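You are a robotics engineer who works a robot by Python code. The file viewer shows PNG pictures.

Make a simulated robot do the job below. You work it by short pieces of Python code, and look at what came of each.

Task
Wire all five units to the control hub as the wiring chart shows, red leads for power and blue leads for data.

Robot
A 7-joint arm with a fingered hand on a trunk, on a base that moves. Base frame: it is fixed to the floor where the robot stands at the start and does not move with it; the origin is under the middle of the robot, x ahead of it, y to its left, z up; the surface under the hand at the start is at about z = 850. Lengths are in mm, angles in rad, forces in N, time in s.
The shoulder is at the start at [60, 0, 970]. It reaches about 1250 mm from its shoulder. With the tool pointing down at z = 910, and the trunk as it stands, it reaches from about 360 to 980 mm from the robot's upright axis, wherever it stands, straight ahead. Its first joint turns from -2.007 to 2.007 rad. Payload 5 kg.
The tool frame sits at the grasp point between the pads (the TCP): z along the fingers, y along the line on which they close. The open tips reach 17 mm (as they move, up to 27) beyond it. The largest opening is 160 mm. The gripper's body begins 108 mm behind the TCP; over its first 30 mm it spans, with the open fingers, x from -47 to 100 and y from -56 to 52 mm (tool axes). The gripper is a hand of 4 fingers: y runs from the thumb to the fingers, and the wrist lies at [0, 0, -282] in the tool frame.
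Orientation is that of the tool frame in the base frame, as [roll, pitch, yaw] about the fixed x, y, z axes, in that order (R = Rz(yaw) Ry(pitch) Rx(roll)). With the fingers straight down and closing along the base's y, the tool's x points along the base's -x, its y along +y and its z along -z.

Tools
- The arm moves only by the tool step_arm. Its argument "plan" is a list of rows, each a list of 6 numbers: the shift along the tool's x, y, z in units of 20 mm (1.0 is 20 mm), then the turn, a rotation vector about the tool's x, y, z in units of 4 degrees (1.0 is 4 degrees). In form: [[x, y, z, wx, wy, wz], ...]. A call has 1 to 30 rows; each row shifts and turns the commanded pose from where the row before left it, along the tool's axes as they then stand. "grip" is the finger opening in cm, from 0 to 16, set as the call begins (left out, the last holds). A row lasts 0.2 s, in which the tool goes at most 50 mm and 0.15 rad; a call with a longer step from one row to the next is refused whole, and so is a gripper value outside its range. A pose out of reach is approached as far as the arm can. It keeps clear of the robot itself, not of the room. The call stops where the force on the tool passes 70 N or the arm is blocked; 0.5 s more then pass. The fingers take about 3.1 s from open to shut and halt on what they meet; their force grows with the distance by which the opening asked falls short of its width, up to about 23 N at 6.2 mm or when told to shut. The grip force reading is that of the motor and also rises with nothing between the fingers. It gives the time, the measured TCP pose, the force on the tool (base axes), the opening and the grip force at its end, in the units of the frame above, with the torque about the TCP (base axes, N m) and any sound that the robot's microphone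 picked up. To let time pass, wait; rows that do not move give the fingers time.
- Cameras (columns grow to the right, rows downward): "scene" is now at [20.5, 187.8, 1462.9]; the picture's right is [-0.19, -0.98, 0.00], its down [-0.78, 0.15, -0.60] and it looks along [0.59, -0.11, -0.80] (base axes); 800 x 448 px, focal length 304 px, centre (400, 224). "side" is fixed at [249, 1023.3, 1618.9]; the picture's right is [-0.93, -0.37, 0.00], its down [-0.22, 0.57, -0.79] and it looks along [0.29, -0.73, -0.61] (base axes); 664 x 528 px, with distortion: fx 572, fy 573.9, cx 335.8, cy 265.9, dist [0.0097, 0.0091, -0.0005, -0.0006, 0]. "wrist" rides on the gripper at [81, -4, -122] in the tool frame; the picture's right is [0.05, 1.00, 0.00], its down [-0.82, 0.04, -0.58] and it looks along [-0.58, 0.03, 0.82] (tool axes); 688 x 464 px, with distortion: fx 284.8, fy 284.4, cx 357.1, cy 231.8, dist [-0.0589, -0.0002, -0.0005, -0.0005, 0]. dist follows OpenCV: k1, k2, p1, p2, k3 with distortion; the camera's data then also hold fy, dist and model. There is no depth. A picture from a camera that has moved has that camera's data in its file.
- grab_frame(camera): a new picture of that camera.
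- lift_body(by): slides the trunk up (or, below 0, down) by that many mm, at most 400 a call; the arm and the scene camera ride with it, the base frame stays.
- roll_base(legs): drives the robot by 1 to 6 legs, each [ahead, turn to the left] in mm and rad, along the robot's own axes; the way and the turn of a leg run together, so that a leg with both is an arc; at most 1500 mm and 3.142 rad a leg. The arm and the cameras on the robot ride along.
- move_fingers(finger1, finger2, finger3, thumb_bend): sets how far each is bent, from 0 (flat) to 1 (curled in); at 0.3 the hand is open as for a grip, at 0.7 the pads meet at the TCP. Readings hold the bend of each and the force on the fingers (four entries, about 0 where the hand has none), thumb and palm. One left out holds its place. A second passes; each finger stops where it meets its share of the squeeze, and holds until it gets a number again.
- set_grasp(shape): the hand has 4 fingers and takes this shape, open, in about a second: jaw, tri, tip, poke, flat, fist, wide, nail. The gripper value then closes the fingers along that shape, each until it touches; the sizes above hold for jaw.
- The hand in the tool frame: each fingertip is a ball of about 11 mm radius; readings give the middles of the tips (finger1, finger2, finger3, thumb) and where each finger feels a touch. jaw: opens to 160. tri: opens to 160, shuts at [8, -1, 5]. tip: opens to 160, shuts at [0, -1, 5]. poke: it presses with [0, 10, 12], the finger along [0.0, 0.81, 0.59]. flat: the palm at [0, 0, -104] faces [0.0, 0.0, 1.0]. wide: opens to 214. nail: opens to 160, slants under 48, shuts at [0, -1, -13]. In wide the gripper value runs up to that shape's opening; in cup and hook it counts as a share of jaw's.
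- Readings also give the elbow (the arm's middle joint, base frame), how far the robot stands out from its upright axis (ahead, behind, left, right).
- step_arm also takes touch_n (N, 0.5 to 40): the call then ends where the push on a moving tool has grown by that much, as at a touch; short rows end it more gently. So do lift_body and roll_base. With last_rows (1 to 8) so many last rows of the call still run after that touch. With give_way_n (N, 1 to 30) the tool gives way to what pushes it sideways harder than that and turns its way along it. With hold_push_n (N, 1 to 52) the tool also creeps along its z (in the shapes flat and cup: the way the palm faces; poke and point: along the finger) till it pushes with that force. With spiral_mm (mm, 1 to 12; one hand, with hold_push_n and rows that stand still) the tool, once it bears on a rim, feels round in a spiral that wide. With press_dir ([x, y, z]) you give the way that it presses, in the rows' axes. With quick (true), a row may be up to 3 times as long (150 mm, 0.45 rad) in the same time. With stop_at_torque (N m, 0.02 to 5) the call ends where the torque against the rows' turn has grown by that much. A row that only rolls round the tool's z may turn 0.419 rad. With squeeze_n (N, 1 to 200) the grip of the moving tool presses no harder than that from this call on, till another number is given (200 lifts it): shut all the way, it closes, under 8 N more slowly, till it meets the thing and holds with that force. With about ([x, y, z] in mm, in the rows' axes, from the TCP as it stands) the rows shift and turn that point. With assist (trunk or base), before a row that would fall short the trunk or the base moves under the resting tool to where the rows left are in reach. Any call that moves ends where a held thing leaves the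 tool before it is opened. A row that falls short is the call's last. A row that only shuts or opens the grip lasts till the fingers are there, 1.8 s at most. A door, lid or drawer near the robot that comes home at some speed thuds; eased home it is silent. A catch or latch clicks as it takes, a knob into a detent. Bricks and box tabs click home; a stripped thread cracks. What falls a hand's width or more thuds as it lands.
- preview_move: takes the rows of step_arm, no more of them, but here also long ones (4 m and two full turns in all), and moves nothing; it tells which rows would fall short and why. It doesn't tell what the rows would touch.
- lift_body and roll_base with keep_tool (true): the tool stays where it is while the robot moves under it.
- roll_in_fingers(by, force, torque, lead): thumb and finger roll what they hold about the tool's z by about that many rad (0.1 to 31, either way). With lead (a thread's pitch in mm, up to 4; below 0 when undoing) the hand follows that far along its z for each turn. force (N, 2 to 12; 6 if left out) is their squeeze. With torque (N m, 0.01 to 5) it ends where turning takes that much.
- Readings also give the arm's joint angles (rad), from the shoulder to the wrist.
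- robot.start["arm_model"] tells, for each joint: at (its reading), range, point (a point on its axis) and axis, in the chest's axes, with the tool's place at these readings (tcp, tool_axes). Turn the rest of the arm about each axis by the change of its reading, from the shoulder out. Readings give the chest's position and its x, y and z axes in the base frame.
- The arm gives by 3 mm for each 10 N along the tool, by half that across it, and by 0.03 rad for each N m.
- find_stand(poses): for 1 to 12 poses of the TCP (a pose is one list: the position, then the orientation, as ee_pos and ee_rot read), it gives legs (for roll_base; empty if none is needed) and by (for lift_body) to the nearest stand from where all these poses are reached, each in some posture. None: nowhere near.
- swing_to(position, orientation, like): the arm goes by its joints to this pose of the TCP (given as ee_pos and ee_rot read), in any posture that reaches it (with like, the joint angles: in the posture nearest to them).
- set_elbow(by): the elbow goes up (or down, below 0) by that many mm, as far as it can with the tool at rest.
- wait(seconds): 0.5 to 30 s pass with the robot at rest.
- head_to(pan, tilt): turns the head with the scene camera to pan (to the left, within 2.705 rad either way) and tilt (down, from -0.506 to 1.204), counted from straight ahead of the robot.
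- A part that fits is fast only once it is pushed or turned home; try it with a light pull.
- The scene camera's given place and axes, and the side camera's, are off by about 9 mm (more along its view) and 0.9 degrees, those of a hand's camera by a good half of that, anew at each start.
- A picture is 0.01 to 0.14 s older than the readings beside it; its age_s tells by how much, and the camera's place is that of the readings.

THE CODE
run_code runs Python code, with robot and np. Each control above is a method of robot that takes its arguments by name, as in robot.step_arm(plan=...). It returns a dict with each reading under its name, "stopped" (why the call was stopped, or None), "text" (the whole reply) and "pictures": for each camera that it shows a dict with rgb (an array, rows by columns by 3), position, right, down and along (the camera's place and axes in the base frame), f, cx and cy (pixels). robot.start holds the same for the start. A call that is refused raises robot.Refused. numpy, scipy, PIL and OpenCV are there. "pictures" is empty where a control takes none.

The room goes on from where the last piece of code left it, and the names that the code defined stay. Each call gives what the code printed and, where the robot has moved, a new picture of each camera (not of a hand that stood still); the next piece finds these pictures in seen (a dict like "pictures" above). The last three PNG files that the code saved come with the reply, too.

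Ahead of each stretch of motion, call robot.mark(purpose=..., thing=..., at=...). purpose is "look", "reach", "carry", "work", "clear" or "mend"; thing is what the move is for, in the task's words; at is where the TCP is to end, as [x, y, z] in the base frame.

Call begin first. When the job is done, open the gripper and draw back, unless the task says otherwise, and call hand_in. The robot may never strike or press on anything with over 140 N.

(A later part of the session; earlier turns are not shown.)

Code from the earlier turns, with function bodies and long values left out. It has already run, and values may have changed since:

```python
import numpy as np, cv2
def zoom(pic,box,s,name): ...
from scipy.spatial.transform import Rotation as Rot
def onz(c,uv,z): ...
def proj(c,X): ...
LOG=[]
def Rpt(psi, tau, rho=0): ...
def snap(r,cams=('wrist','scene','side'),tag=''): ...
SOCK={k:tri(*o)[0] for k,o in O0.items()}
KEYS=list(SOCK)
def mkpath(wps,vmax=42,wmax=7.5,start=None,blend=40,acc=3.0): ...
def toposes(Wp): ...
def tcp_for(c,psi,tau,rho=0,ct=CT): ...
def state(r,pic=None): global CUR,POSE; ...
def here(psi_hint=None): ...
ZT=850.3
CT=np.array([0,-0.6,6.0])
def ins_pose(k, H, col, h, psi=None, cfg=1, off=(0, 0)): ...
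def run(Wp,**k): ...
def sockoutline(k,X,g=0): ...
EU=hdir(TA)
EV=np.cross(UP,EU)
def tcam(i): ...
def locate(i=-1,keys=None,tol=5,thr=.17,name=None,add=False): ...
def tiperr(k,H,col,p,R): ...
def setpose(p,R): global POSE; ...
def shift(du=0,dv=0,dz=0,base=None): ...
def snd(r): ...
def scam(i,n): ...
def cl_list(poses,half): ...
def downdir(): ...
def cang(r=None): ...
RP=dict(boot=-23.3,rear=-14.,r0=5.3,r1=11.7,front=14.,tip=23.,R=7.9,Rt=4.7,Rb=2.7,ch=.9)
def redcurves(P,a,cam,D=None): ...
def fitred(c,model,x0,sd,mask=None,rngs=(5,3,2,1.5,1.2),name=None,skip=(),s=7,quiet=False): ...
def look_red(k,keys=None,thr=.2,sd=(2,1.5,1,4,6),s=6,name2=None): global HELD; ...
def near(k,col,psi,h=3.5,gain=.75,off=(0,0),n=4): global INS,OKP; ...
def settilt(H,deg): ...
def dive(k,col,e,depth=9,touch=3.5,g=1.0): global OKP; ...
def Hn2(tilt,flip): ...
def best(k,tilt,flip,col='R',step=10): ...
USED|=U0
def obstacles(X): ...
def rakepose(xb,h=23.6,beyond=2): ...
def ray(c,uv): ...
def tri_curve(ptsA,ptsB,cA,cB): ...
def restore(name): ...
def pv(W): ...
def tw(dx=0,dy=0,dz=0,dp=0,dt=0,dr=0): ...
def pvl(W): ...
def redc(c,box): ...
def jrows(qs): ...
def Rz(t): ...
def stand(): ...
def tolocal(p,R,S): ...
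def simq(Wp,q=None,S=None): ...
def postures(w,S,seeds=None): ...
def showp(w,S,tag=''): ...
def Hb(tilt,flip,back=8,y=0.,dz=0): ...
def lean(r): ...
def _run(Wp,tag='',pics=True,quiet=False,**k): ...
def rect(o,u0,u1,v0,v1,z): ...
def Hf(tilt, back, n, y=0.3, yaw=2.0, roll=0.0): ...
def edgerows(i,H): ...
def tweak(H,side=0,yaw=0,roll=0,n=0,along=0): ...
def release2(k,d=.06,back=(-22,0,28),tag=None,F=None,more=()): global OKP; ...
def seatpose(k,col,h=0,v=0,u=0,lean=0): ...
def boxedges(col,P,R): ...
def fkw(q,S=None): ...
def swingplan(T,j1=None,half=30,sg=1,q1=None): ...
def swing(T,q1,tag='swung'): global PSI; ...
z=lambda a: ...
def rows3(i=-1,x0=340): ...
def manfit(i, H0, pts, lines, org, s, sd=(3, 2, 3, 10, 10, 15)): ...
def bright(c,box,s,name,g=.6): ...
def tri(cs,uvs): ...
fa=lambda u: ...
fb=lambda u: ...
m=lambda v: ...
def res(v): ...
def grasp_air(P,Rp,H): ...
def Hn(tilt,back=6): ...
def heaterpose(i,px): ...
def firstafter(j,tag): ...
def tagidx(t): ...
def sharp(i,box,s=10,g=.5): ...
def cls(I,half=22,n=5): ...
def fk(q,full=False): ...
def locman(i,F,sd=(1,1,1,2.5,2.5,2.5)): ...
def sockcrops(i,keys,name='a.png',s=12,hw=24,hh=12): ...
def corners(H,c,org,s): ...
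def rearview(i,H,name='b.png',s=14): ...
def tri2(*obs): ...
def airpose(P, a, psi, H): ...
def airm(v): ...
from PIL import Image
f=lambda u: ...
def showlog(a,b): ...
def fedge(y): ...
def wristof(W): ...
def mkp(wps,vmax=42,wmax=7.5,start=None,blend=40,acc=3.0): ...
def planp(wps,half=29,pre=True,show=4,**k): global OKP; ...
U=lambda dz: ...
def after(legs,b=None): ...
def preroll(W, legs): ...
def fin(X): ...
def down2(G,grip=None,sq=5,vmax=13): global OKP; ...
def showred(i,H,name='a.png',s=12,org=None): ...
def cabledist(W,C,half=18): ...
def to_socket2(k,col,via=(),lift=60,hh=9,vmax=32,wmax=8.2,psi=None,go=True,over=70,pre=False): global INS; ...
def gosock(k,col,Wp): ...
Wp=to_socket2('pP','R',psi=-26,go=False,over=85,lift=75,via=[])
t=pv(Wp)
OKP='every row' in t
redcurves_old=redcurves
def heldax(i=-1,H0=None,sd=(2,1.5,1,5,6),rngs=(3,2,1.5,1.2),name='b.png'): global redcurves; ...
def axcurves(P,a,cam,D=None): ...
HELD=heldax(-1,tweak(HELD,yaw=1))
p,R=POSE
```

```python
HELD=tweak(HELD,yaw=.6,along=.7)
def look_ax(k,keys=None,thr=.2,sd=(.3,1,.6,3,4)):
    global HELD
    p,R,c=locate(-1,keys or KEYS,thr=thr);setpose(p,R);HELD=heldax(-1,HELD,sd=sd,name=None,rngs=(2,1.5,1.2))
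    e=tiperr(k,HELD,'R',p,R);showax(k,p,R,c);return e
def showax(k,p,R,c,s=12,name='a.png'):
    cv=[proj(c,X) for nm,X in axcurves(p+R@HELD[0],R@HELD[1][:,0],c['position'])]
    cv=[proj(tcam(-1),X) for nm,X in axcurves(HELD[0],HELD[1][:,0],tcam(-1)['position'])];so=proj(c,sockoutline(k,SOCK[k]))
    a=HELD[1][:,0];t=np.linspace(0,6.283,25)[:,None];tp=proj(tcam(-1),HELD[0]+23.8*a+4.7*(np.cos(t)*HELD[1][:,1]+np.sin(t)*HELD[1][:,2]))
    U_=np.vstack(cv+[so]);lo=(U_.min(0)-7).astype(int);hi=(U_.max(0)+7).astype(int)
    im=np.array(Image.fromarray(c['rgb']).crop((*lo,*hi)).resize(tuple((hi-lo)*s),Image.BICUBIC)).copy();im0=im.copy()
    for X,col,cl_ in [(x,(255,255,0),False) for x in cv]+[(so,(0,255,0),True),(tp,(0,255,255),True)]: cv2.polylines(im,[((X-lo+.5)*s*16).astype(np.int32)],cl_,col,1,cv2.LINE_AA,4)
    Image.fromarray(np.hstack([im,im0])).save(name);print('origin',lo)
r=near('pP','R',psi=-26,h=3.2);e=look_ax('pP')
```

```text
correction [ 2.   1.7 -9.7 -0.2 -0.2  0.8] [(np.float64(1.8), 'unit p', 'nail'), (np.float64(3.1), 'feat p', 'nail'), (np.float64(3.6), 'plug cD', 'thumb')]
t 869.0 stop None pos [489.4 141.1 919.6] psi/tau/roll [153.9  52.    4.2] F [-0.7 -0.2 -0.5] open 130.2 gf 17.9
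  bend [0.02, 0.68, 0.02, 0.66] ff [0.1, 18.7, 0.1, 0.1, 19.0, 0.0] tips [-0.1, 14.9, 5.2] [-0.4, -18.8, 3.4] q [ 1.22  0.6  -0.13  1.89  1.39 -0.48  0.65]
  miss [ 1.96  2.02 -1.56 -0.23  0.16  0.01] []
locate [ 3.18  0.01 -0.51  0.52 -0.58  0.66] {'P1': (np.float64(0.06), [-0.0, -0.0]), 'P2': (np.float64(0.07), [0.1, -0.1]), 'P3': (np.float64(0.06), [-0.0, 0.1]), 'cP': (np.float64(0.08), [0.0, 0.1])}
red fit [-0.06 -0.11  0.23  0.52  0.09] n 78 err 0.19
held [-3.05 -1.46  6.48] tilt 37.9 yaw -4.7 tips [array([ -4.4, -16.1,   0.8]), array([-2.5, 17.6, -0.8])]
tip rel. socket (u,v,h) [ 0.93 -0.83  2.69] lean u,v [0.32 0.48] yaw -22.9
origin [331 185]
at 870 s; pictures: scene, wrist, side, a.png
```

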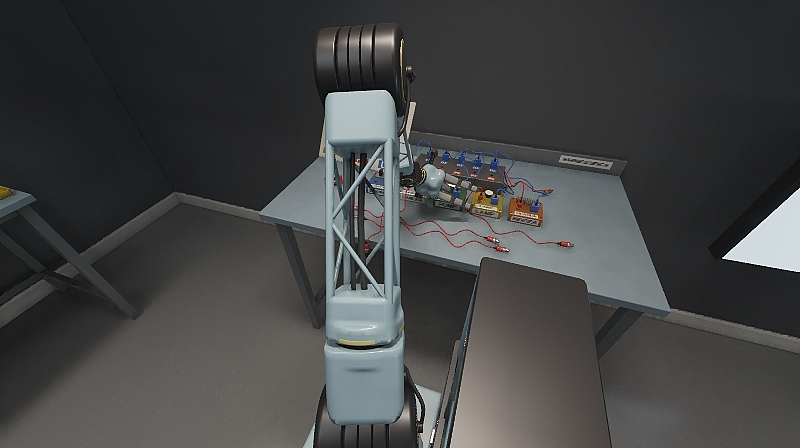

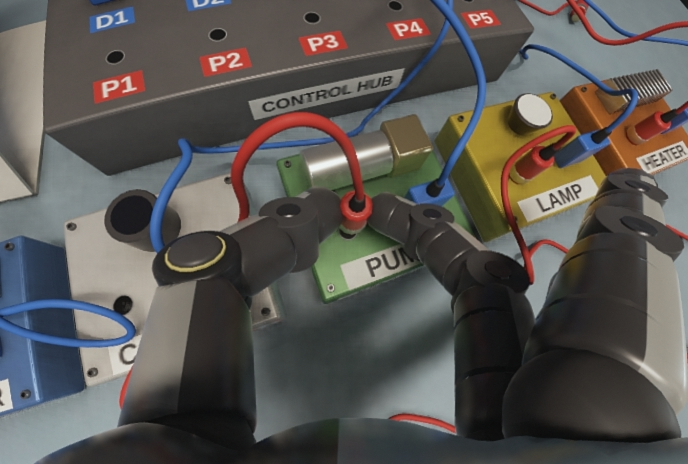

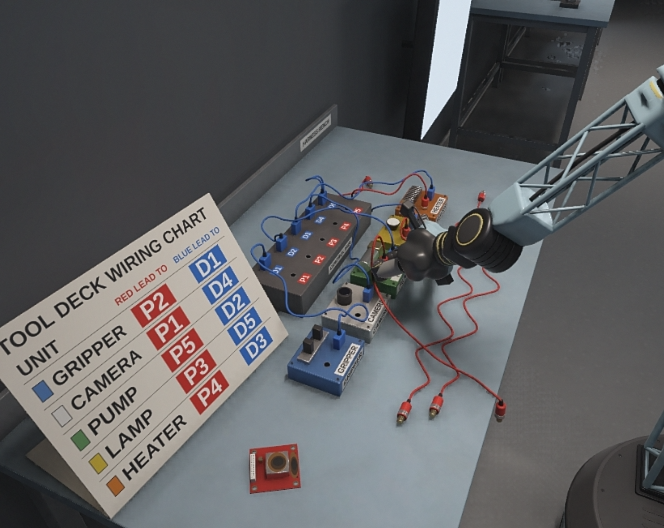

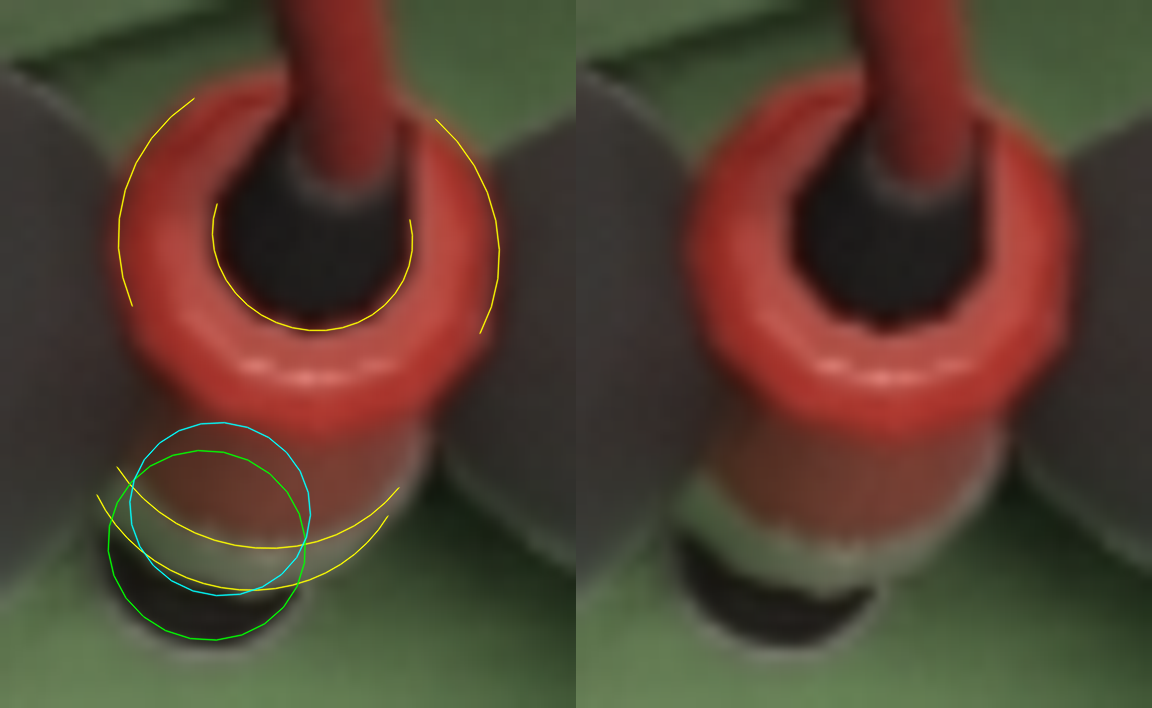

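```python
HELD=tweak(HELD,yaw=.8)
p,R=POSE;e=tiperr('pP',HELD,'R',p,R);e=e+[.1,-.25,0]
def dive2(k,e,depth=9,touch=3.5,g=1.0):
    global OKP
    b=here();T=shift(-g*e[0],-g*e[1],0,b);OKP=True
    zs=np.arange(-max(e[2]-3.2,0),-e[2]-depth,-1.3);z0=CUR['ee_pos']
    W=np.array([b,shift(-.6*g*e[0],-.6*g*e[1],zs[0]*.5,b)]+[T+[0,0,z_,0,0,0] for z_ in zs])
    r=run(W,tag='in '+k,touch_n=touch);cang();d=np.array(r['ee_pos'])-z0;print('moved',np.round([d@EU,d@EV,d[2]],1),'-> h %.1f'%(e[2]+d[2]))
    p,R,c=locate(-1,[q for q in KEYS if q!=k],thr=.25);setpose(p,R);e=tiperr(k,HELD,'R',p,R);showax(k,p,R,c,s=8);return e
e=dive2('pP',e)
```

```text
tip rel. socket (u,v,h) [ 0.8  -1.14  2.69] lean u,v [ 0.01 -0.25] yaw -22.9
t 873.8 stop stopped in row 6: the force on the tool changed by as much as was asked; the commanded pose now lies on the row's line, as far along as the tool got pos [489.3 143.2 918.6] psi/tau/roll [153.9  52.    4.2] F [ 0.3 -0.3  1.8] open 130.1 gf 19.4
  bend [0.02, 0.68, 0.02, 0.66] ff [0.0, 19.1, 0.0, 0.0, 19.4, 0.0] tips [-0.1, 14.9, 5.2] [-0.4, -18.8, 3.4] q [ 1.22  0.6  -0.13  1.9   1.39 -0.49  0.65]
  miss [ 0.97  3.06  8.83  0.06 -0.04  0.02] []
contact [([1.8, -6.9, 0.6], 15.4), ([0.8, 9.1, 1.7], 11.7)] ff [0.0, 19.1, 0.0, 0.0, 19.4, 0.0] F [0.3, -0.3, 1.8] z 918.6 gap 33.7
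moved [-0.2  2.1 -1. ] -> h 1.7
locate [ 3.14 -0.77 -0.56  1.2   0.54  1.16] {'P1': (np.float64(0.06), [0.0, -0.1]), 'P2': (np.float64(0.07), [0.0, 0.0]), 'P3': (np.float64(0.07), [-0.0, -0.0]), 'cP': (np.float64(0.09), [0.0, 0.1])}
tip rel. socket (u,v,h) [0.27 0.17 2.29] lean u,v [ 0.03 -0.29] yaw -22.9
origin [331 185]
at 874 s; pictures: scene, wrist, side, a.png
```

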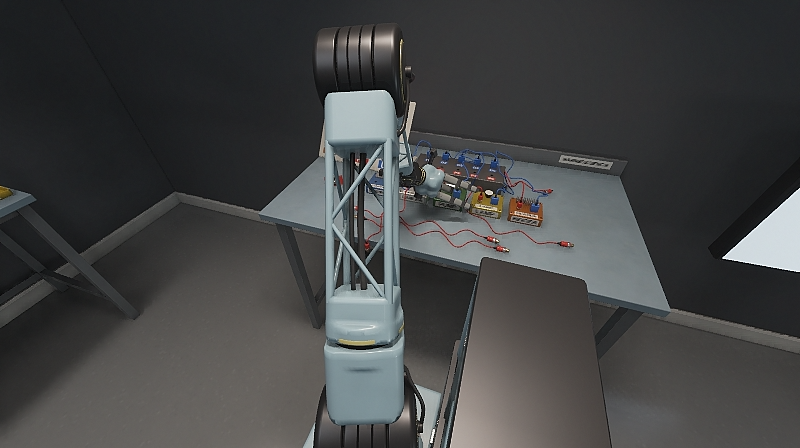

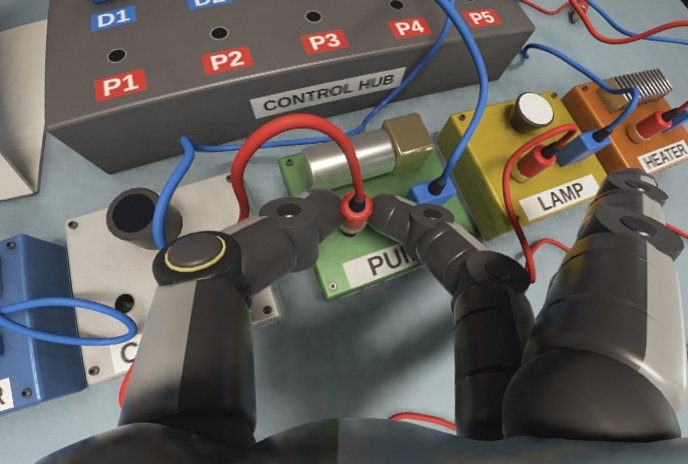

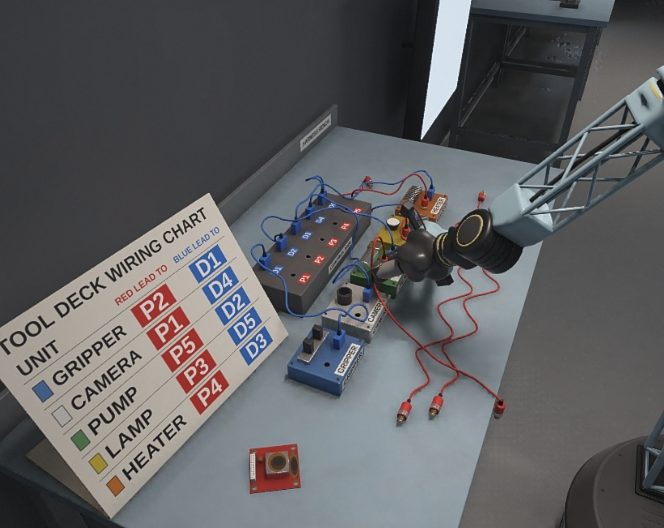

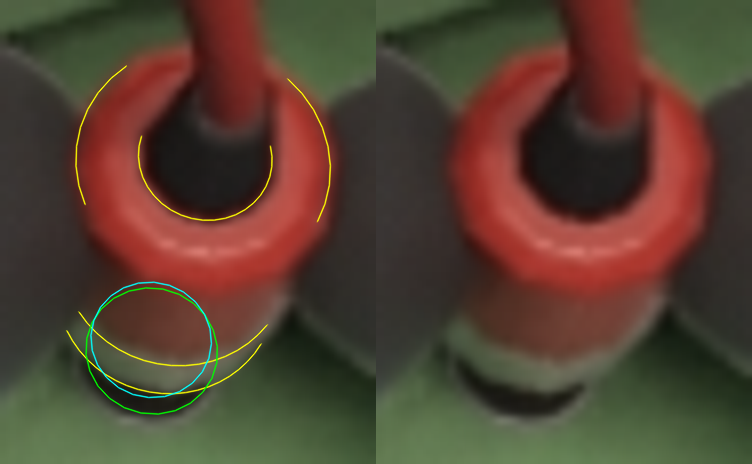

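```python
HELD=tweak(HELD,along=2.0)
def redive(k,du,dv,depth=7,touch=3.5,up=1.5):
    global OKP
    b=here();OKP=True;z0=CUR['ee_pos']
    W=np.array([b,shift(du*.3,dv*.3,up*.8,b),shift(du,dv,up,b)]+[shift(du,dv,z_,b) for z_ in np.arange(up*.5,-depth,-1.2)])
    r=run(W[:3],pics=False,quiet=True) if False else None
    r=run(W,tag='in '+k,touch_n=touch);cang();d=np.array(r['ee_pos'])-z0;print('moved',np.round([d@EU,d@EV,d[2]],1))
    p,R,c=locate(-1,[q for q in KEYS if q!=k],thr=.25);setpose(p,R);e=tiperr(k,HELD,'R',p,R);showax(k,p,R,c,s=8);return e
e=redive('pP',-1.1,.45,touch=4.5)
```

```text
t 879.1 stop None pos [486.9 144.9 914.4] psi/tau/roll [153.6  52.3   4.2] F [0.8 0.3 3. ] open 130.1 gf 18.6
  bend [0.02, 0.68, 0.02, 0.67] ff [0.0, 19.1, 0.1, 0.1, 19.2, 0.0] tips [-0.1, 14.9, 5.2] [-0.4, -18.8, 3.4] q [ 1.21  0.6  -0.13  1.9   1.37 -0.49  0.67]
  miss [ 0.65  4.19  0.91  0.03  0.02 -0.19] []
contact [([1.9, -6.8, 0.9], 17.2), ([0.3, 10.1, 1.8], 10.2)] ff [0.0, 19.1, 0.1, 0.1, 19.2, 0.0] F [0.8, 0.3, 3.0] z 914.4 gap 33.7
moved [-2.5  1.6 -4.2]
locate [ 3.66  0.16 -0.68  0.22  0.59  1.13] {'P1': (np.float64(0.06), [0.0, -0.1]), 'P2': (np.float64(0.07), [-0.0, 0.0]), 'cP': (np.float64(0.09), [0.0, 0.1])}
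tip rel. socket (u,v,h) [-1.98  1.61 -4.22] lean u,v [ 0.13 -0.15] yaw -23.0
origin [331 187]
at 879 s; pictures: scene, wrist, side, a.png
```

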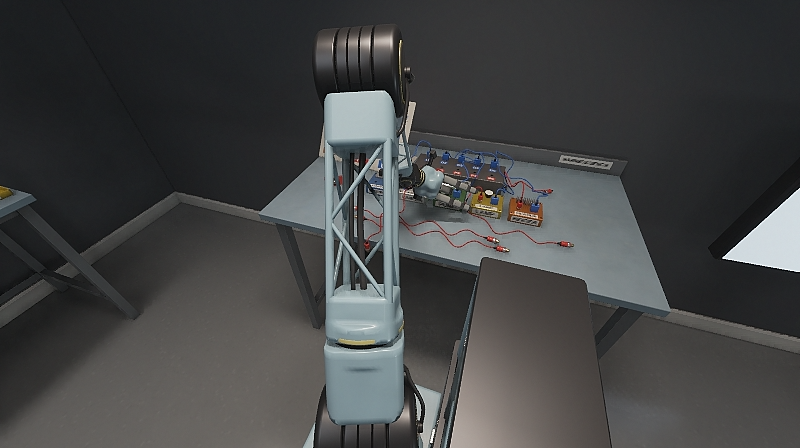

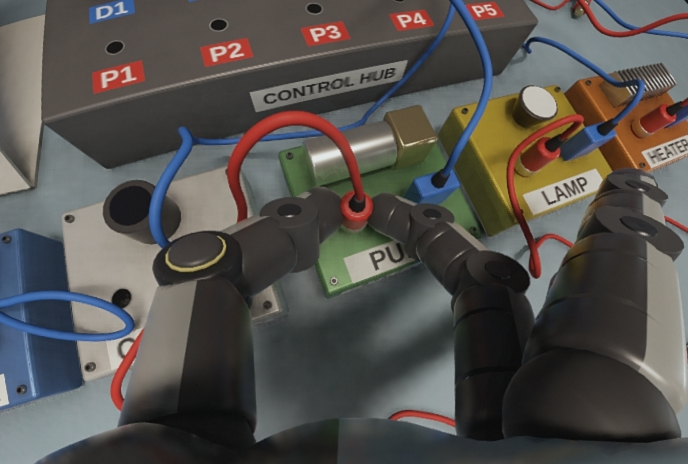

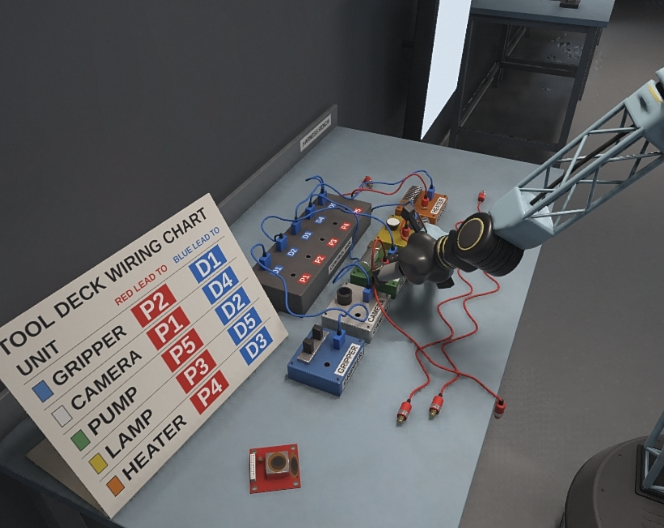

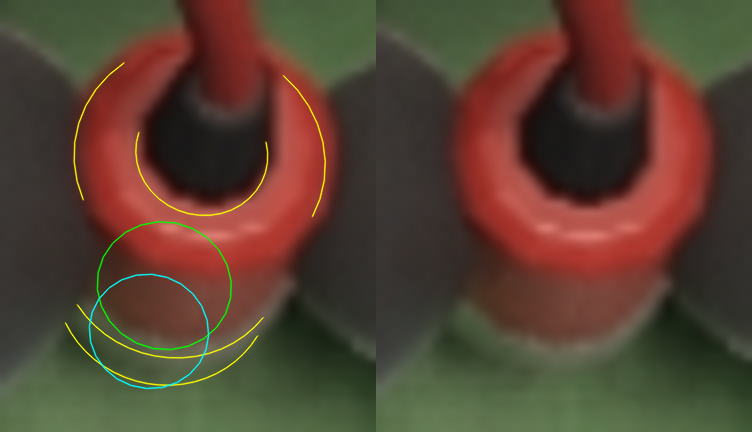

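```python
def home2(k,F=19,n=8,du=0,dv=0,dtau=0,drho=0):
    global OKP
    b=here();OKP=True;z0=CUR['ee_pos'][2];c0=b[:3]+Rpt(*b[3:])@CT
    W=[tcp_for(c0+f*(du*EU+dv*EV),b[3],b[4]+f*dtau,b[5]+f*drho) for f in [0,.4,.8]+[1]*(n-2)]
    r=run(np.array(W),pics=False,hold_push_n=F,press_dir=downdir(),quiet=True);print(r['stopped'],r['force'],'sank %.1f'%(z0-r['ee_pos'][2]),snd(r));cang()
    snap(r,cams=('wrist',),tag='home '+k)
    p,R,c=locate(-1,[q for q in KEYS if q!=k],thr=.25);setpose(p,R);e=tiperr(k,HELD,'R',p,R)
    zoom(LOG[-1]['wrist'],(300,160,420,270),6,'a.png');return e
e=home2('pP',du=.9,dv=-.6)
```

```text
None [0.5, 1.4, 19.1] sank 7.0 []
contact [([-0.1, -7.0, 0.7], 5.8), ([-1.2, 8.6, 0.4], 8.4)] ff [0.0, 21.6, 0.1, 0.1, 22.9, 0.0] F [0.5, 1.4, 19.1] z 907.4 gap 32.0
locate [ 2.89 -0.05 -0.05  0.2   0.84  1.17] {'P1': (np.float64(0.06), [0.0, -0.0]), 'P2': (np.float64(0.08), [-0.0, 0.0]), 'cP': (np.float64(0.07), [0.0, 0.0])}
tip rel. socket (u,v,h) [ -0.59   1.05 -11.64] lean u,v [ 0.46 -0.25] yaw -22.9
at 881 s; pictures: scene, wrist, side, a.png
```

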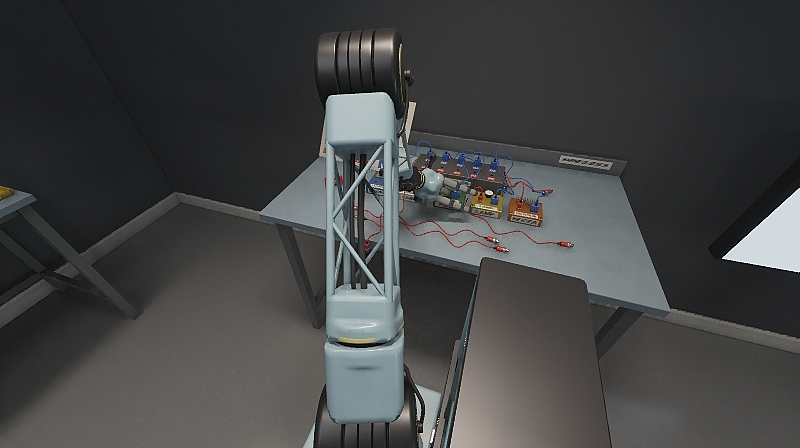

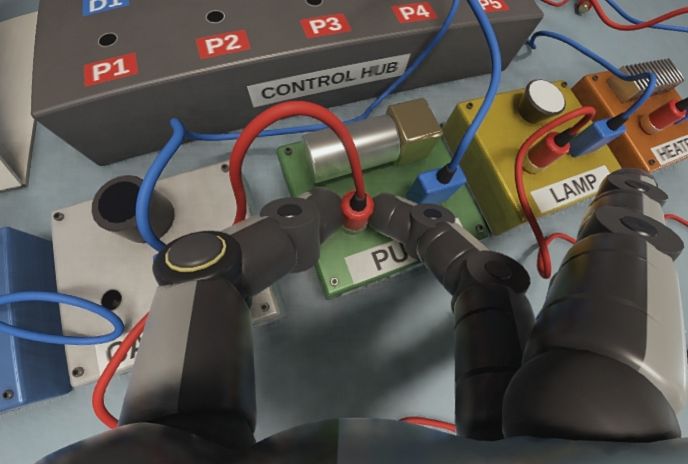

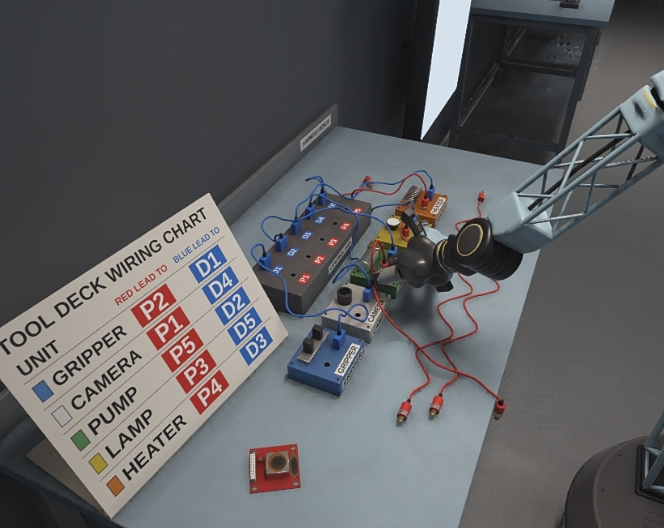

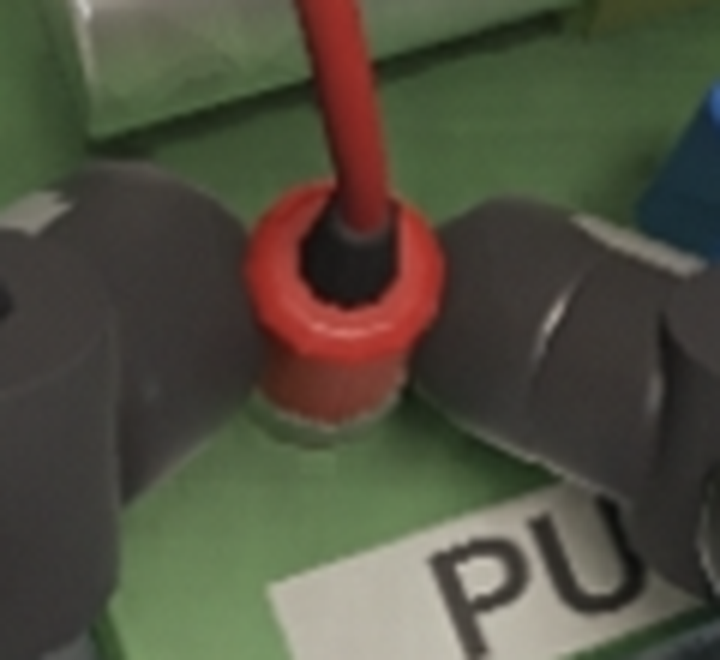

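```python
b=here()
for half in(17,20,22,25):
    print(half,cl_list(toposes([b]),half)[:5])
for back in[(-22,10,34),(-25,5,25),(-15,0,35),(-30,0,30)]:
    W=mkpath([shift(back[0]*.45,back[1]*.45,back[2]*.3,b),shift(*back,b)],vmax=5);print(back,cl_list(toposes(W),21)[:4])
zoom(seen['side'],(380,330,540,450),7,'a.png');zoom(seen['scene'],(320,190,420,280),8,'b.png')
```

```text
17 [(np.float64(2.1), 'unit p', 'nail'), (np.float64(3.7), 'plug cD', 'thumb'), (np.float64(4.4), 'feat p', 'nail'), (np.float64(8.8), 'plug pD', 'f2'), (np.float64(17.3), 'unit c', 'thumb')]
20 [(np.float64(1.9), 'unit p', 'nail'), (np.float64(2.8), 'plug cD', 'thumb'), (np.float64(4.1), 'feat p', 'nail'), (np.float64(6.7), 'plug pD', 'f2'), (np.float64(15.9), 'unit c', 'thumb')]
22 [(np.float64(1.7), 'unit p', 'nail'), (np.float64(2.4), 'plug cD', 'thumb'), (np.float64(5.1), 'feat p', 'nail'), (np.float64(5.4), 'plug pD', 'f2'), (np.float64(15.0), 'unit c', 'thumb')]
25 [(np.float64(1.4), 'plug cD', 'thumb'), (np.float64(1.5), 'unit p', 'nail'), (np.float64(3.6), 'plug pD', 'f2'), (np.float64(7.3), 'feat p', 'nail'), (np.float64(13.9), 'unit c', 'thumb')]
(-22, 10, 34) [(np.float64(1.8), 'unit p', 'nail'), (np.float64(2.6), 'plug cD', 'thumb'), (np.float64(4.5), 'feat p', 'nail'), (np.float64(6.0), 'plug pD', 'f2')]
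(-25, 5, 25) [(np.float64(1.8), 'unit p', 'nail'), (np.float64(2.6), 'plug cD', 'thumb'), (np.float64(4.5), 'feat p', 'nail'), (np.float64(6.0), 'plug pD', 'f2')]
(-15, 0, 35) [(np.float64(1.8), 'unit p', 'nail'), (np.float64(2.6), 'plug cD', 'thumb'), (np.float64(4.5), 'feat p', 'nail'), (np.float64(6.0), 'plug pD', 'f2')]
(-30, 0, 30) [(np.float64(1.8), 'unit p', 'nail'), (np.float64(2.6), 'plug cD', 'thumb'), (np.float64(4.5), 'feat p', 'nail'), (np.float64(6.0), 'plug pD', 'f2')]
at 881 s; pictures: a.png, b.png
```

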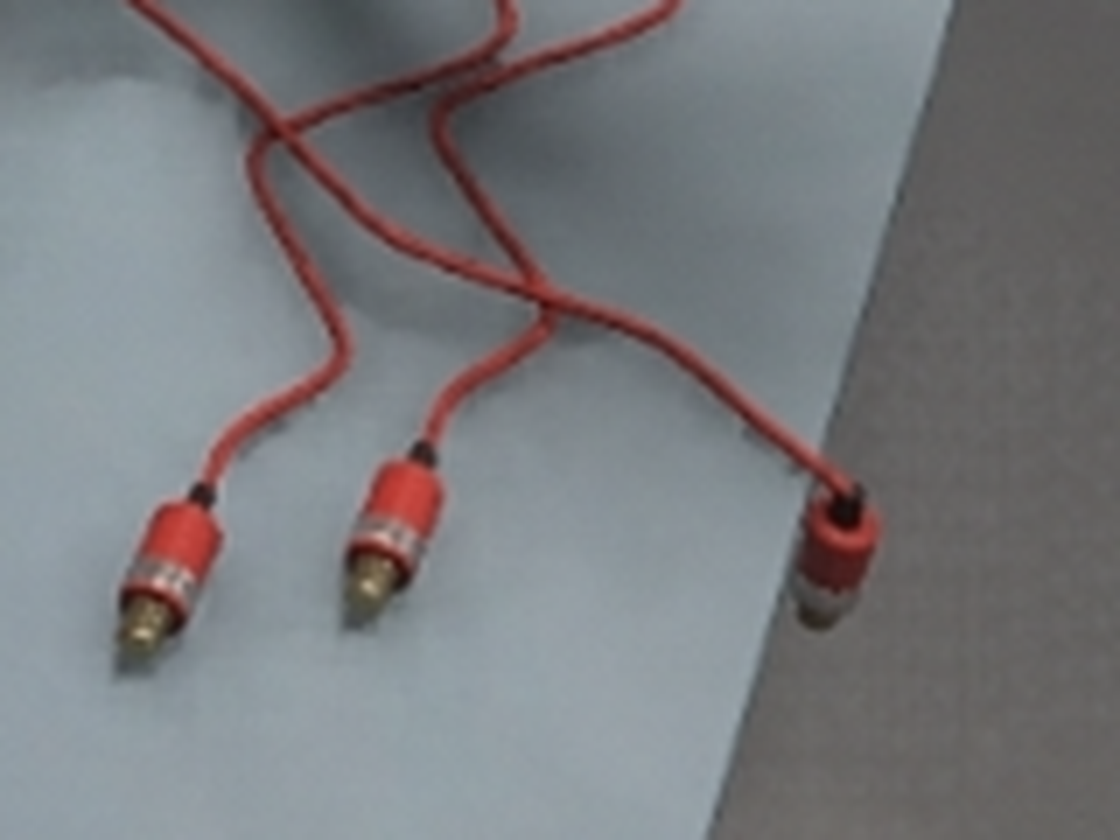

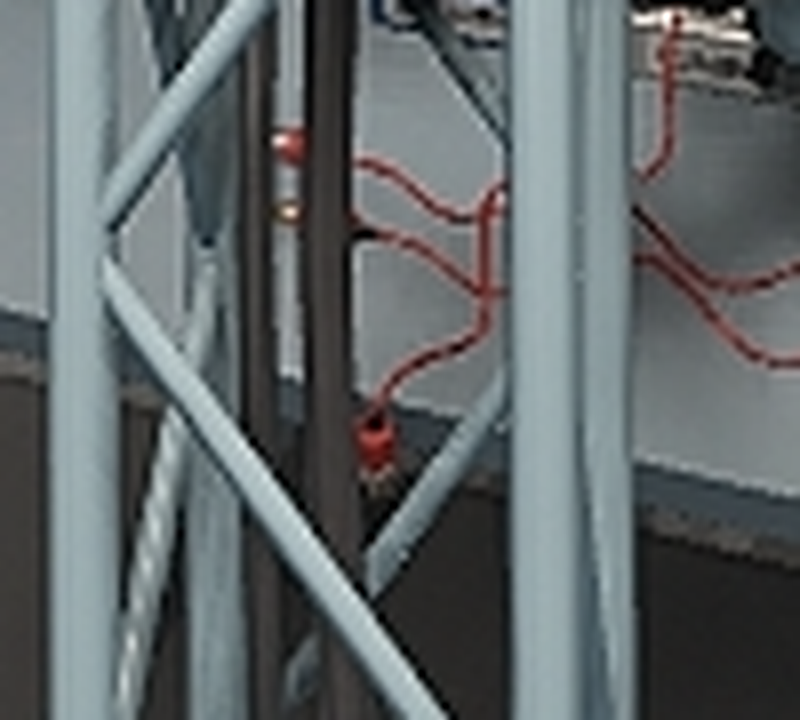

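```python
r=release2('pP',d=.04,back=(-30,8,36))
zoom(LOG[-1]['wrist'],(290,150,450,270),5,'a.png');zoom(LOG[-1]['side'],(470,385,530,435),14,'b.png');zoom(LOG[-1]['scene'],(345,225,390,265),16,'c.png')
```

```text
unloaded [0.4, 1.6, 5.4]
open [0.4, 22.5, 5.9] [-0.5, -28.4, 4.7] [0.1, 0.0, 0.0, 0.0, 1.5, 0.0] [-0.4, 0.1, 1.8]
t 884.4 stop None pos [457.7 152.9 941.7] psi/tau/roll [153.8  52.2   4.2] F [-0.2  0.7  0.1] open 143.9 gf 0.0
  bend [0.0, 0.64, 0.0, 0.62] ff [0.0, 0.0, 0.0, 0.0, 0.1, 0.1] tips [0.4, 22.5, 5.9] [0.4, -29.7, 3.2] q [ 1.18  0.52 -0.14  1.96  1.41 -0.5   0.63]
  miss [-1.79 -0.25 -0.39  0.12 -0.11  0.01] []
at 884 s; pictures: scene, wrist, side, a.png, b.png, c.png
```

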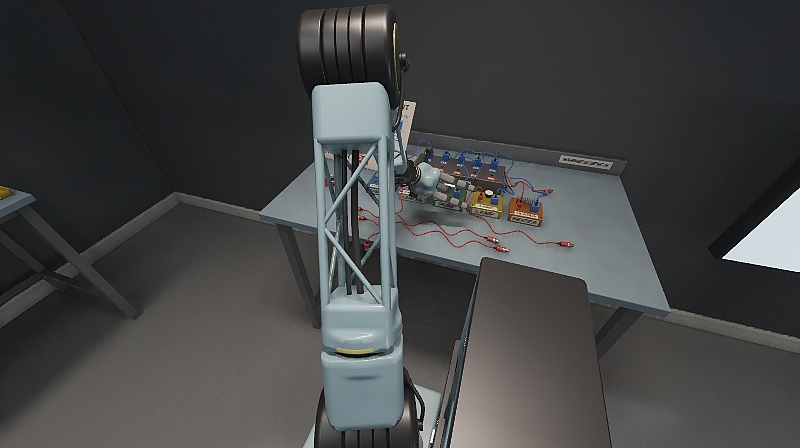

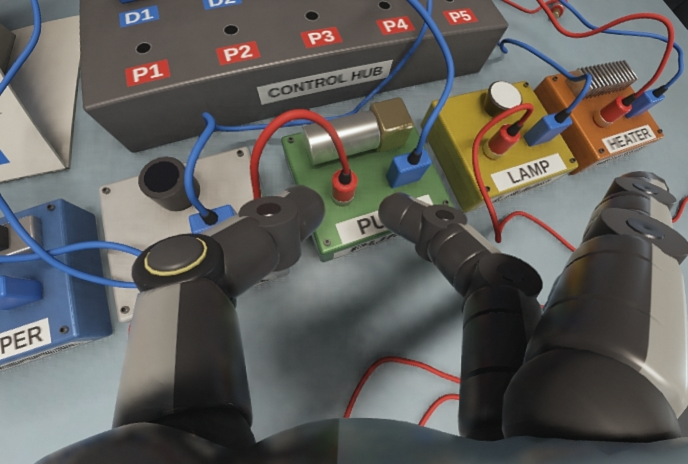

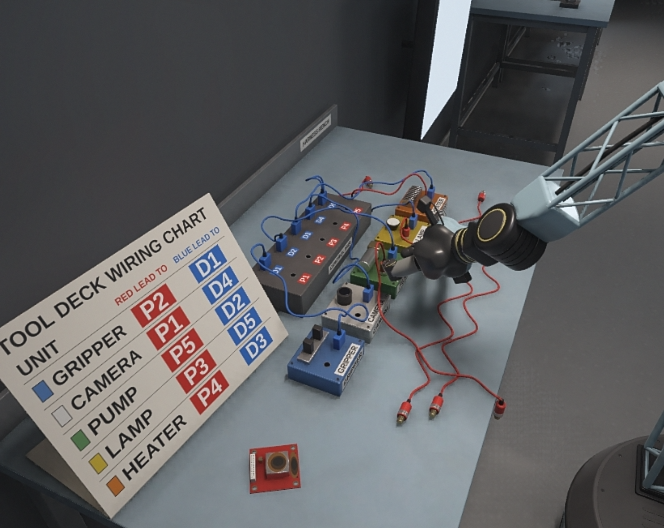

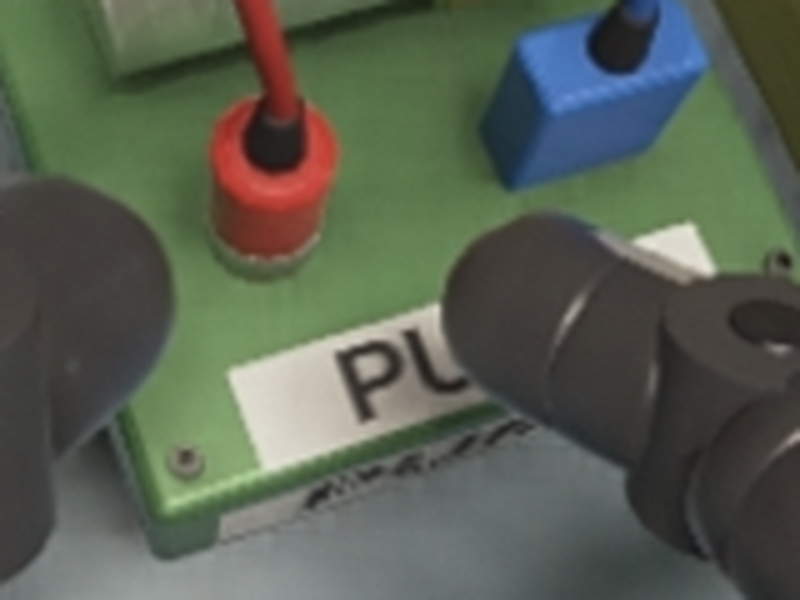

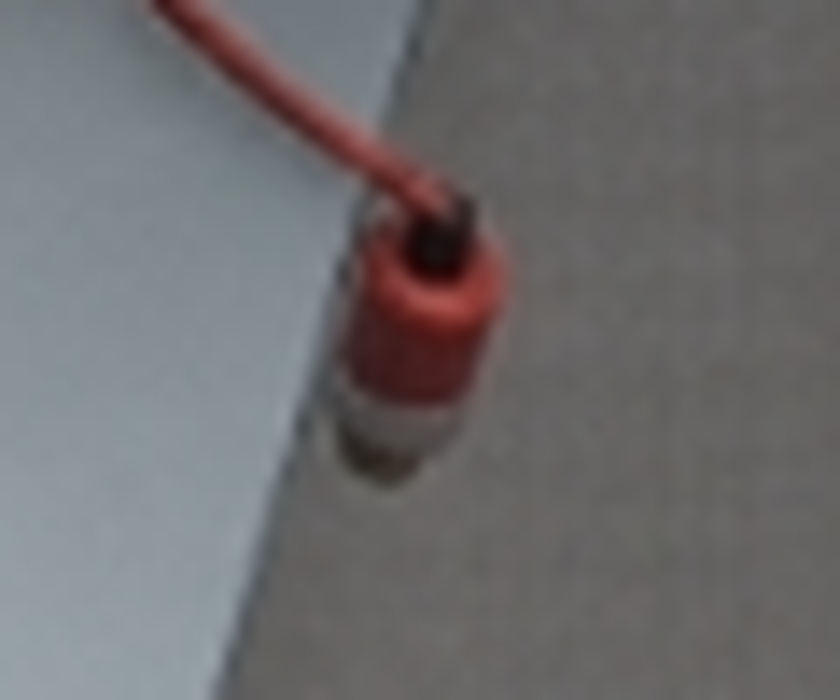

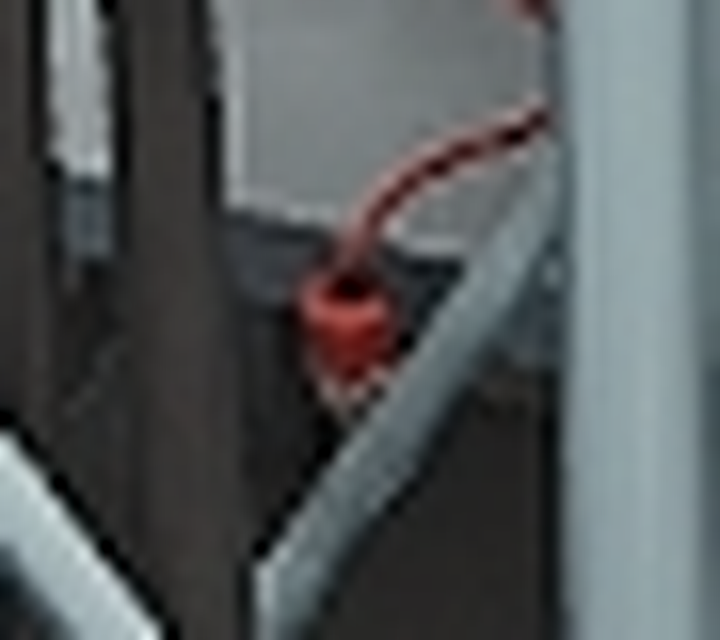

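```python
cs,cn=scam(-1,'side'),scam(-1,'scene')
for nm,a_,b_ in(('boot',(501.0,399.2),(366.4,240.9)),('tip',(496.7,417.8),(366.4,250.8))):
    X,er=tri2((cs,a_),(cn,b_));print(nm,X.round(1),er,'inside %.1f'%fin(X))
for c_,q in((cs,(470+395/14-.5,385+100/14-.5)),(cs,(470+235/14-.5,385+640/14-.5)),(cn,(345+300/16-.5,225+222/16-.5))): print('edge',fin(onz(c_,q,ZT)).round(1),onz(c_,q,ZT).round())
U0=set(USED)
for k in('P1','P2','P3','P4','P5'):
    USED.clear();USED.update(set(KEYS)-{k})
    print(k,'A',[(o[0],o[1],o[3],o[4]) for o in best(k,39,True,step=10) if -60<=o[1]<=10])
    print(k,'B',[(o[0],o[1],o[3],o[4]) for o in best(k,42,False,step=10) if -10<=o[1]<=40])
USED.clear();USED.update(U0)
```

```text
boot [218.3 345.  851. ] [0.0, 0.0] inside -7.6
tip [216.9 347.9 804.8] [0.3, 0.3] inside -9.1
edge 0.8 [226. 330. 850.]
edge 0.9 [231. 415. 850.]
edge 0.7 [227. 359. 850.]
P1 A [(-0.2, -60, 'chart', 'thumb'), (3.5, -50, 'chart', 'thumb'), (3.4, -40, 'feat p', 'f3'), (3.9, -30, 'feat p', 'f3'), (16.2, -20, 'feat p', 'f3'), (-2.0, -10, 'hub', 'f3'), (-2.8, 0, 'hub', 'f3'), (-14.5, 10, 'plug P3', 'f3')]
P1 B [(-3.1, -10, 'chart', 'f3'), (10.9, 0, 'plug P2', 'thumb'), (5.8, 10, 'plug P2', 'thumb'), (4.0, 20, 'plug P2', 'thumb'), (3.8, 30, 'plug P2', 'thumb'), (4.5, 40, 'plug P2', 'thumb')]
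P2 A [(-6.0, -60, 'feat p', 'f3'), (-6.0, -50, 'feat p', 'f3'), (-6.0, -40, 'feat p', 'f3'), (2.6, -30, 'plug P1', 'thumb'), (4.0, -20, 'plug P1', 'thumb'), (-2.0, -10, 'hub', 'f3'), (-2.8, 0, 'hub', 'f3'), (-14.5, 10, 'plug P4', 'f3')]
P2 B [(3.7, -10, 'hub', 'f1'), (0.5, 0, 'hub', 'f1'), (5.9, 10, 'plug P3', 'thumb'), (4.0, 20, 'plug P3', 'thumb'), (2.0, 30, 'lens', 'f1'), (-0.7, 40, 'lens', 'f1')]
P3 A [(-3.8, -60, 'feat p', 'f3'), (3.4, -50, 'plug P2', 'thumb'), (2.5, -40, 'plug P2', 'thumb'), (2.6, -30, 'plug P2', 'thumb'), (4.0, -20, 'plug P2', 'thumb'), (-2.1, -10, 'hub', 'f3'), (-2.8, 0, 'hub', 'f3'), (-14.4, 10, 'plug P5', 'f3')]
P3 B [(-1.1, -10, 'hub', 'f1'), (-1.1, 0, 'hub', 'f1'), (5.9, 10, 'plug P4', 'thumb'), (4.0, 20, 'plug P4', 'thumb'), (3.8, 30, 'plug P4', 'thumb'), (4.5, 40, 'plug P4', 'thumb')]
P4 A [(8.4, -60, 'plug P3', 'thumb'), (3.4, -50, 'plug P3', 'thumb'), (2.5, -40, 'plug P3', 'thumb'), (2.6, -30, 'plug P3', 'thumb'), (3.9, -20, 'plug P3', 'thumb'), (-1.1, -10, 'hub', 'f3'), (2.1, 0, 'hub', 'f3'), (4.0, 10, 'hub', 'f3')]
P4 B [(-1.1, -10, 'hub', 'f1'), (-1.1, 0, 'hub', 'f1'), (5.9, 10, 'plug P5', 'thumb'), (4.0, 20, 'plug P5', 'thumb'), (-3.5, 30, 'feat p', 'f1'), (-4.2, 40, 'feat p', 'f1')]
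P5 A [(8.4, -60, 'plug P4', 'thumb'), (3.4, -50, 'plug P4', 'thumb'), (2.5, -40, 'plug P4', 'thumb'), (2.6, -30, 'plug P4', 'thumb'), (4.0, -20, 'plug P4', 'thumb'), (8.8, -10, 'plug P4', 'thumb'), (15.5, 0, 'plug P4', 'thumb'), (21.5, 10, 'plug P4', 'thumb')]
P5 B [(-1.1, -10, 'hub', 'f1'), (-1.1, 0, 'hub', 'f1'), (18.3, 10, 'plug P3', 'f3'), (9.0, 20, 'feat p', 'f1'), (3.0, 30, 'feat p', 'f1'), (19.4, 40, 'feat p', 'f1')]
at 884 s; pictures: none, as the robot has not moved
```

```python
q0=np.array(CUR['joint angles'])
S1=tcp_for([212,346,834],-183.3,30,0);S2=tcp_for([220,346,792],-183.3,47,0);I5=ins_pose('P5',Hn2(42,True),'R',9,psi=-20);print(S1,S2,I5,wristof(S1),wristof(S2),wristof(I5))
for y_b,dz in[(78,0),(160,0),(160,100),(220,0),(220,100),(220,160),(280,100)]:
    S=np.array([-330+(y_b-78)*.056,y_b,1040+dz,1.515])
    Wp=mkp([np.r_[200,330,980,-185,30,0],S1+[-25,0,30,0,0,0],S1,S2,S2+[-30,0,20,0,0,0],np.r_[200,330,980,-190,45,0],I5+U(100),I5],start=here()+U(40),vmax=25,wmax=6)
    Q,E=simq(Wp,q0,S);print(y_b,dz,'err %.3f'%E.max(),'min',np.round(Q.min(0),2),'max',np.round(Q.max(0),2),'end',np.round(Q[-1],2),'min|q6| %.2f'%np.abs(Q[:,5]).min())
```

```text
[ 209.45  345.15  838.33 -183.3    30.      0.  ] [ 216.29  345.21  795.41 -183.3    47.      0.  ] [ 630.25  -25.16  953.15 -200.     48.      0.  ] [  68.68  353.26 1082.55] [ 10.39 357.08 987.73] [ 433.32   46.52 1141.84]
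78 0 err 0.000 min [ 1.09  0.12 -0.14  1.42  0.8  -0.79 -0.6 ] max [ 1.81  0.74  0.27  2.51  2.28 -0.23  1.33] end [ 1.68  0.74  0.06  1.46  2.05 -0.23 -0.36] min|q6| 0.23
160 0 err 0.057 min [ 1.1   0.05 -0.19  1.38  0.57 -1.09 -0.78] max [ 1.95  0.76  0.97  2.57  2.37 -0.19  1.37] end [ 1.83  0.76  0.13  1.43  2.17 -0.2  -0.59] min|q6| 0.19
160 100 err 0.028 min [ 1.09  0.25 -0.16  1.44  0.47 -1.23 -0.36] max [ 1.95  0.9   0.96  2.57  1.86 -0.08  1.46] end [ 1.75  0.87  0.02  1.45  1.36 -0.1   0.29] min|q6| 0.08
220 0 err 0.121 min [ 1.1   0.02 -0.27  1.34  0.5  -0.89 -1.11] max [ 1.95  0.78  0.77  2.57  2.61 -0.09  1.27] end [ 1.87  0.78  0.09  1.39  2.57 -0.16 -1.02] min|q6| 0.09
220 100 err 0.093 min [ 1.23  0.23 -0.36  1.4   0.33 -1.22  0.64] max [1.95 0.97 0.77 2.57 1.02 0.19 1.4 ] end [ 1.77  0.9  -0.07  1.41  1.01 -0.    0.64] min|q6| 0.00
220 160 err 0.068 min [ 1.43  0.37 -0.14  1.4   0.28 -1.25  0.81] max [1.95 1.   0.77 2.57 0.82 0.05 1.47] end [ 1.86  0.98  0.07  1.4   0.75 -0.1   0.81] min|q6| 0.01
280 100 err 0.132 min [ 1.54  0.22 -0.11  1.34  0.22 -1.07  1.07] max [1.95 0.92 0.56 2.57 0.67 0.16 1.32] end [1.89 0.92 0.01 1.35 0.44 0.03 1.11] min|q6| 0.00
at 884 s; pictures: none, as the robot has not moved
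```

```python
I5=ins_pose('P5',Hn2(42,True),'R',9,psi=-30)
for hd,dz in[(1.515,0),(1.70,0),(1.80,0),(1.80,40)]:
    S=np.array([-330,78,1040+dz,hd])
    Wp=mkp([np.r_[200,330,980,-185,30,0],S1+[-25,0,30,0,0,0],S1,S2],start=here()+U(40),vmax=25,wmax=6)
    Q,E=simq(Wp,q0,S);print(hd,dz,'err %.3f'%E.max(),'min',np.round(Q.min(0),2),'max',np.round(Q.max(0),2),'end',np.round(Q[-1],2),'min|q6| %.2f'%np.abs(Q[:,5]).min())
    Wp=mkp([S2+[-30,0,20,0,0,0],np.r_[200,330,980,-190,45,0],I5+U(100),I5],start=S2,vmax=25,wmax=6)
    Q,E=simq(Wp,Q[-1],S);print('   ','err %.3f'%E.max(),'min',np.round(Q.min(0),2),'max',np.round(Q.max(0),2),'end',np.round(Q[-1],2),'min|q6| %.2f'%np.abs(Q[:,5]).min())
print([(o[0],o[1],o[3],o[4]) for o in best('P5',42,True,step=5) if -50<=o[1]<=10])
zoom(LOG[-1]['side'],(290,160,450,270),9,'a.png');zoom(LOG[277]['wrist'],(0,0,480,200),3,'b.png')
```

```text
1.515 0 err 0.000 min [ 1.09  0.11 -0.14  1.94  0.77 -0.8  -0.26] max [ 1.19  0.57  0.22  2.46  2.29 -0.31  1.34] end [ 1.14  0.57  0.22  2.46  0.77 -0.8   1.34] min|q6| 0.31
    err 0.000 min [ 1.09  0.13 -0.    1.37  0.77 -0.8  -0.39] max [ 1.68  0.76  0.23  2.51  2.16 -0.36  1.34] end [ 1.59  0.76  0.01  1.42  2.03 -0.37 -0.18] min|q6| 0.36
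1.7 0 err 0.000 min [ 1.1   0.13 -0.22  1.91  0.74 -0.74 -0.28] max [ 1.34  0.57  0.11  2.43  2.31 -0.24  1.39] end [ 1.23  0.57  0.1   2.43  0.74 -0.74  1.39] min|q6| 0.24
    err 0.000 min [ 1.11  0.14 -0.17  1.33  0.74 -0.75 -0.46] max [ 1.81  0.78  0.1   2.49  2.26 -0.31  1.39] end [ 1.73  0.78 -0.07  1.38  2.16 -0.35 -0.27] min|q6| 0.31
1.8 0 err 0.000 min [ 1.16  0.14 -0.26  1.89  0.73 -0.73 -0.3 ] max [ 1.42  0.57  0.09  2.42  2.32 -0.22  1.39] end [ 1.31  0.57  0.07  2.42  0.73 -0.73  1.39] min|q6| 0.22
    err 0.000 min [ 1.18  0.15 -0.2   1.31  0.73 -0.73 -0.48] max [ 1.91  0.79  0.08  2.48  2.28 -0.31  1.39] end [ 1.83  0.79 -0.07  1.36  2.18 -0.36 -0.3 ] min|q6| 0.31
1.8 40 err 0.000 min [ 1.16  0.2  -0.27  1.91  0.69 -0.82 -0.09] max [ 1.39  0.67  0.13  2.41  2.13 -0.22  1.43] end [ 1.36  0.67  0.13  2.41  0.69 -0.82  1.43] min|q6| 0.22
    err 0.000 min [ 1.26  0.23 -0.17  1.34  0.69 -0.82 -0.35] max [ 1.92  0.84  0.14  2.47  2.16 -0.28  1.43] end [ 1.83  0.84 -0.07  1.38  2.04 -0.33 -0.15] min|q6| 0.28
[(23.1, -50, 'unit l', 'f3'), (24.3, -45, 'feat h', 'f3'), (16.5, -40, 'feat h', 'f3'), (11.4, -35, 'feat h', 'f3'), (11.9, -30, 'feat h', 'f3'), (17.6, -25, 'feat h', 'f3'), (24.8, -20, 'feat h', 'f3'), (31.1, -15, 'feat h', 'f3'), (37.3, -10, 'feat h', 'f3'), (40.2, -5, 'plug D5', 'nail'), (42.4, 0, 'plug D5', 'nail'), (41.2, 5, 'plug D5', 'f2'), (39.8, 10, 'plug D5', 'f2')]
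at 884 s; pictures: a.png, b.png
```

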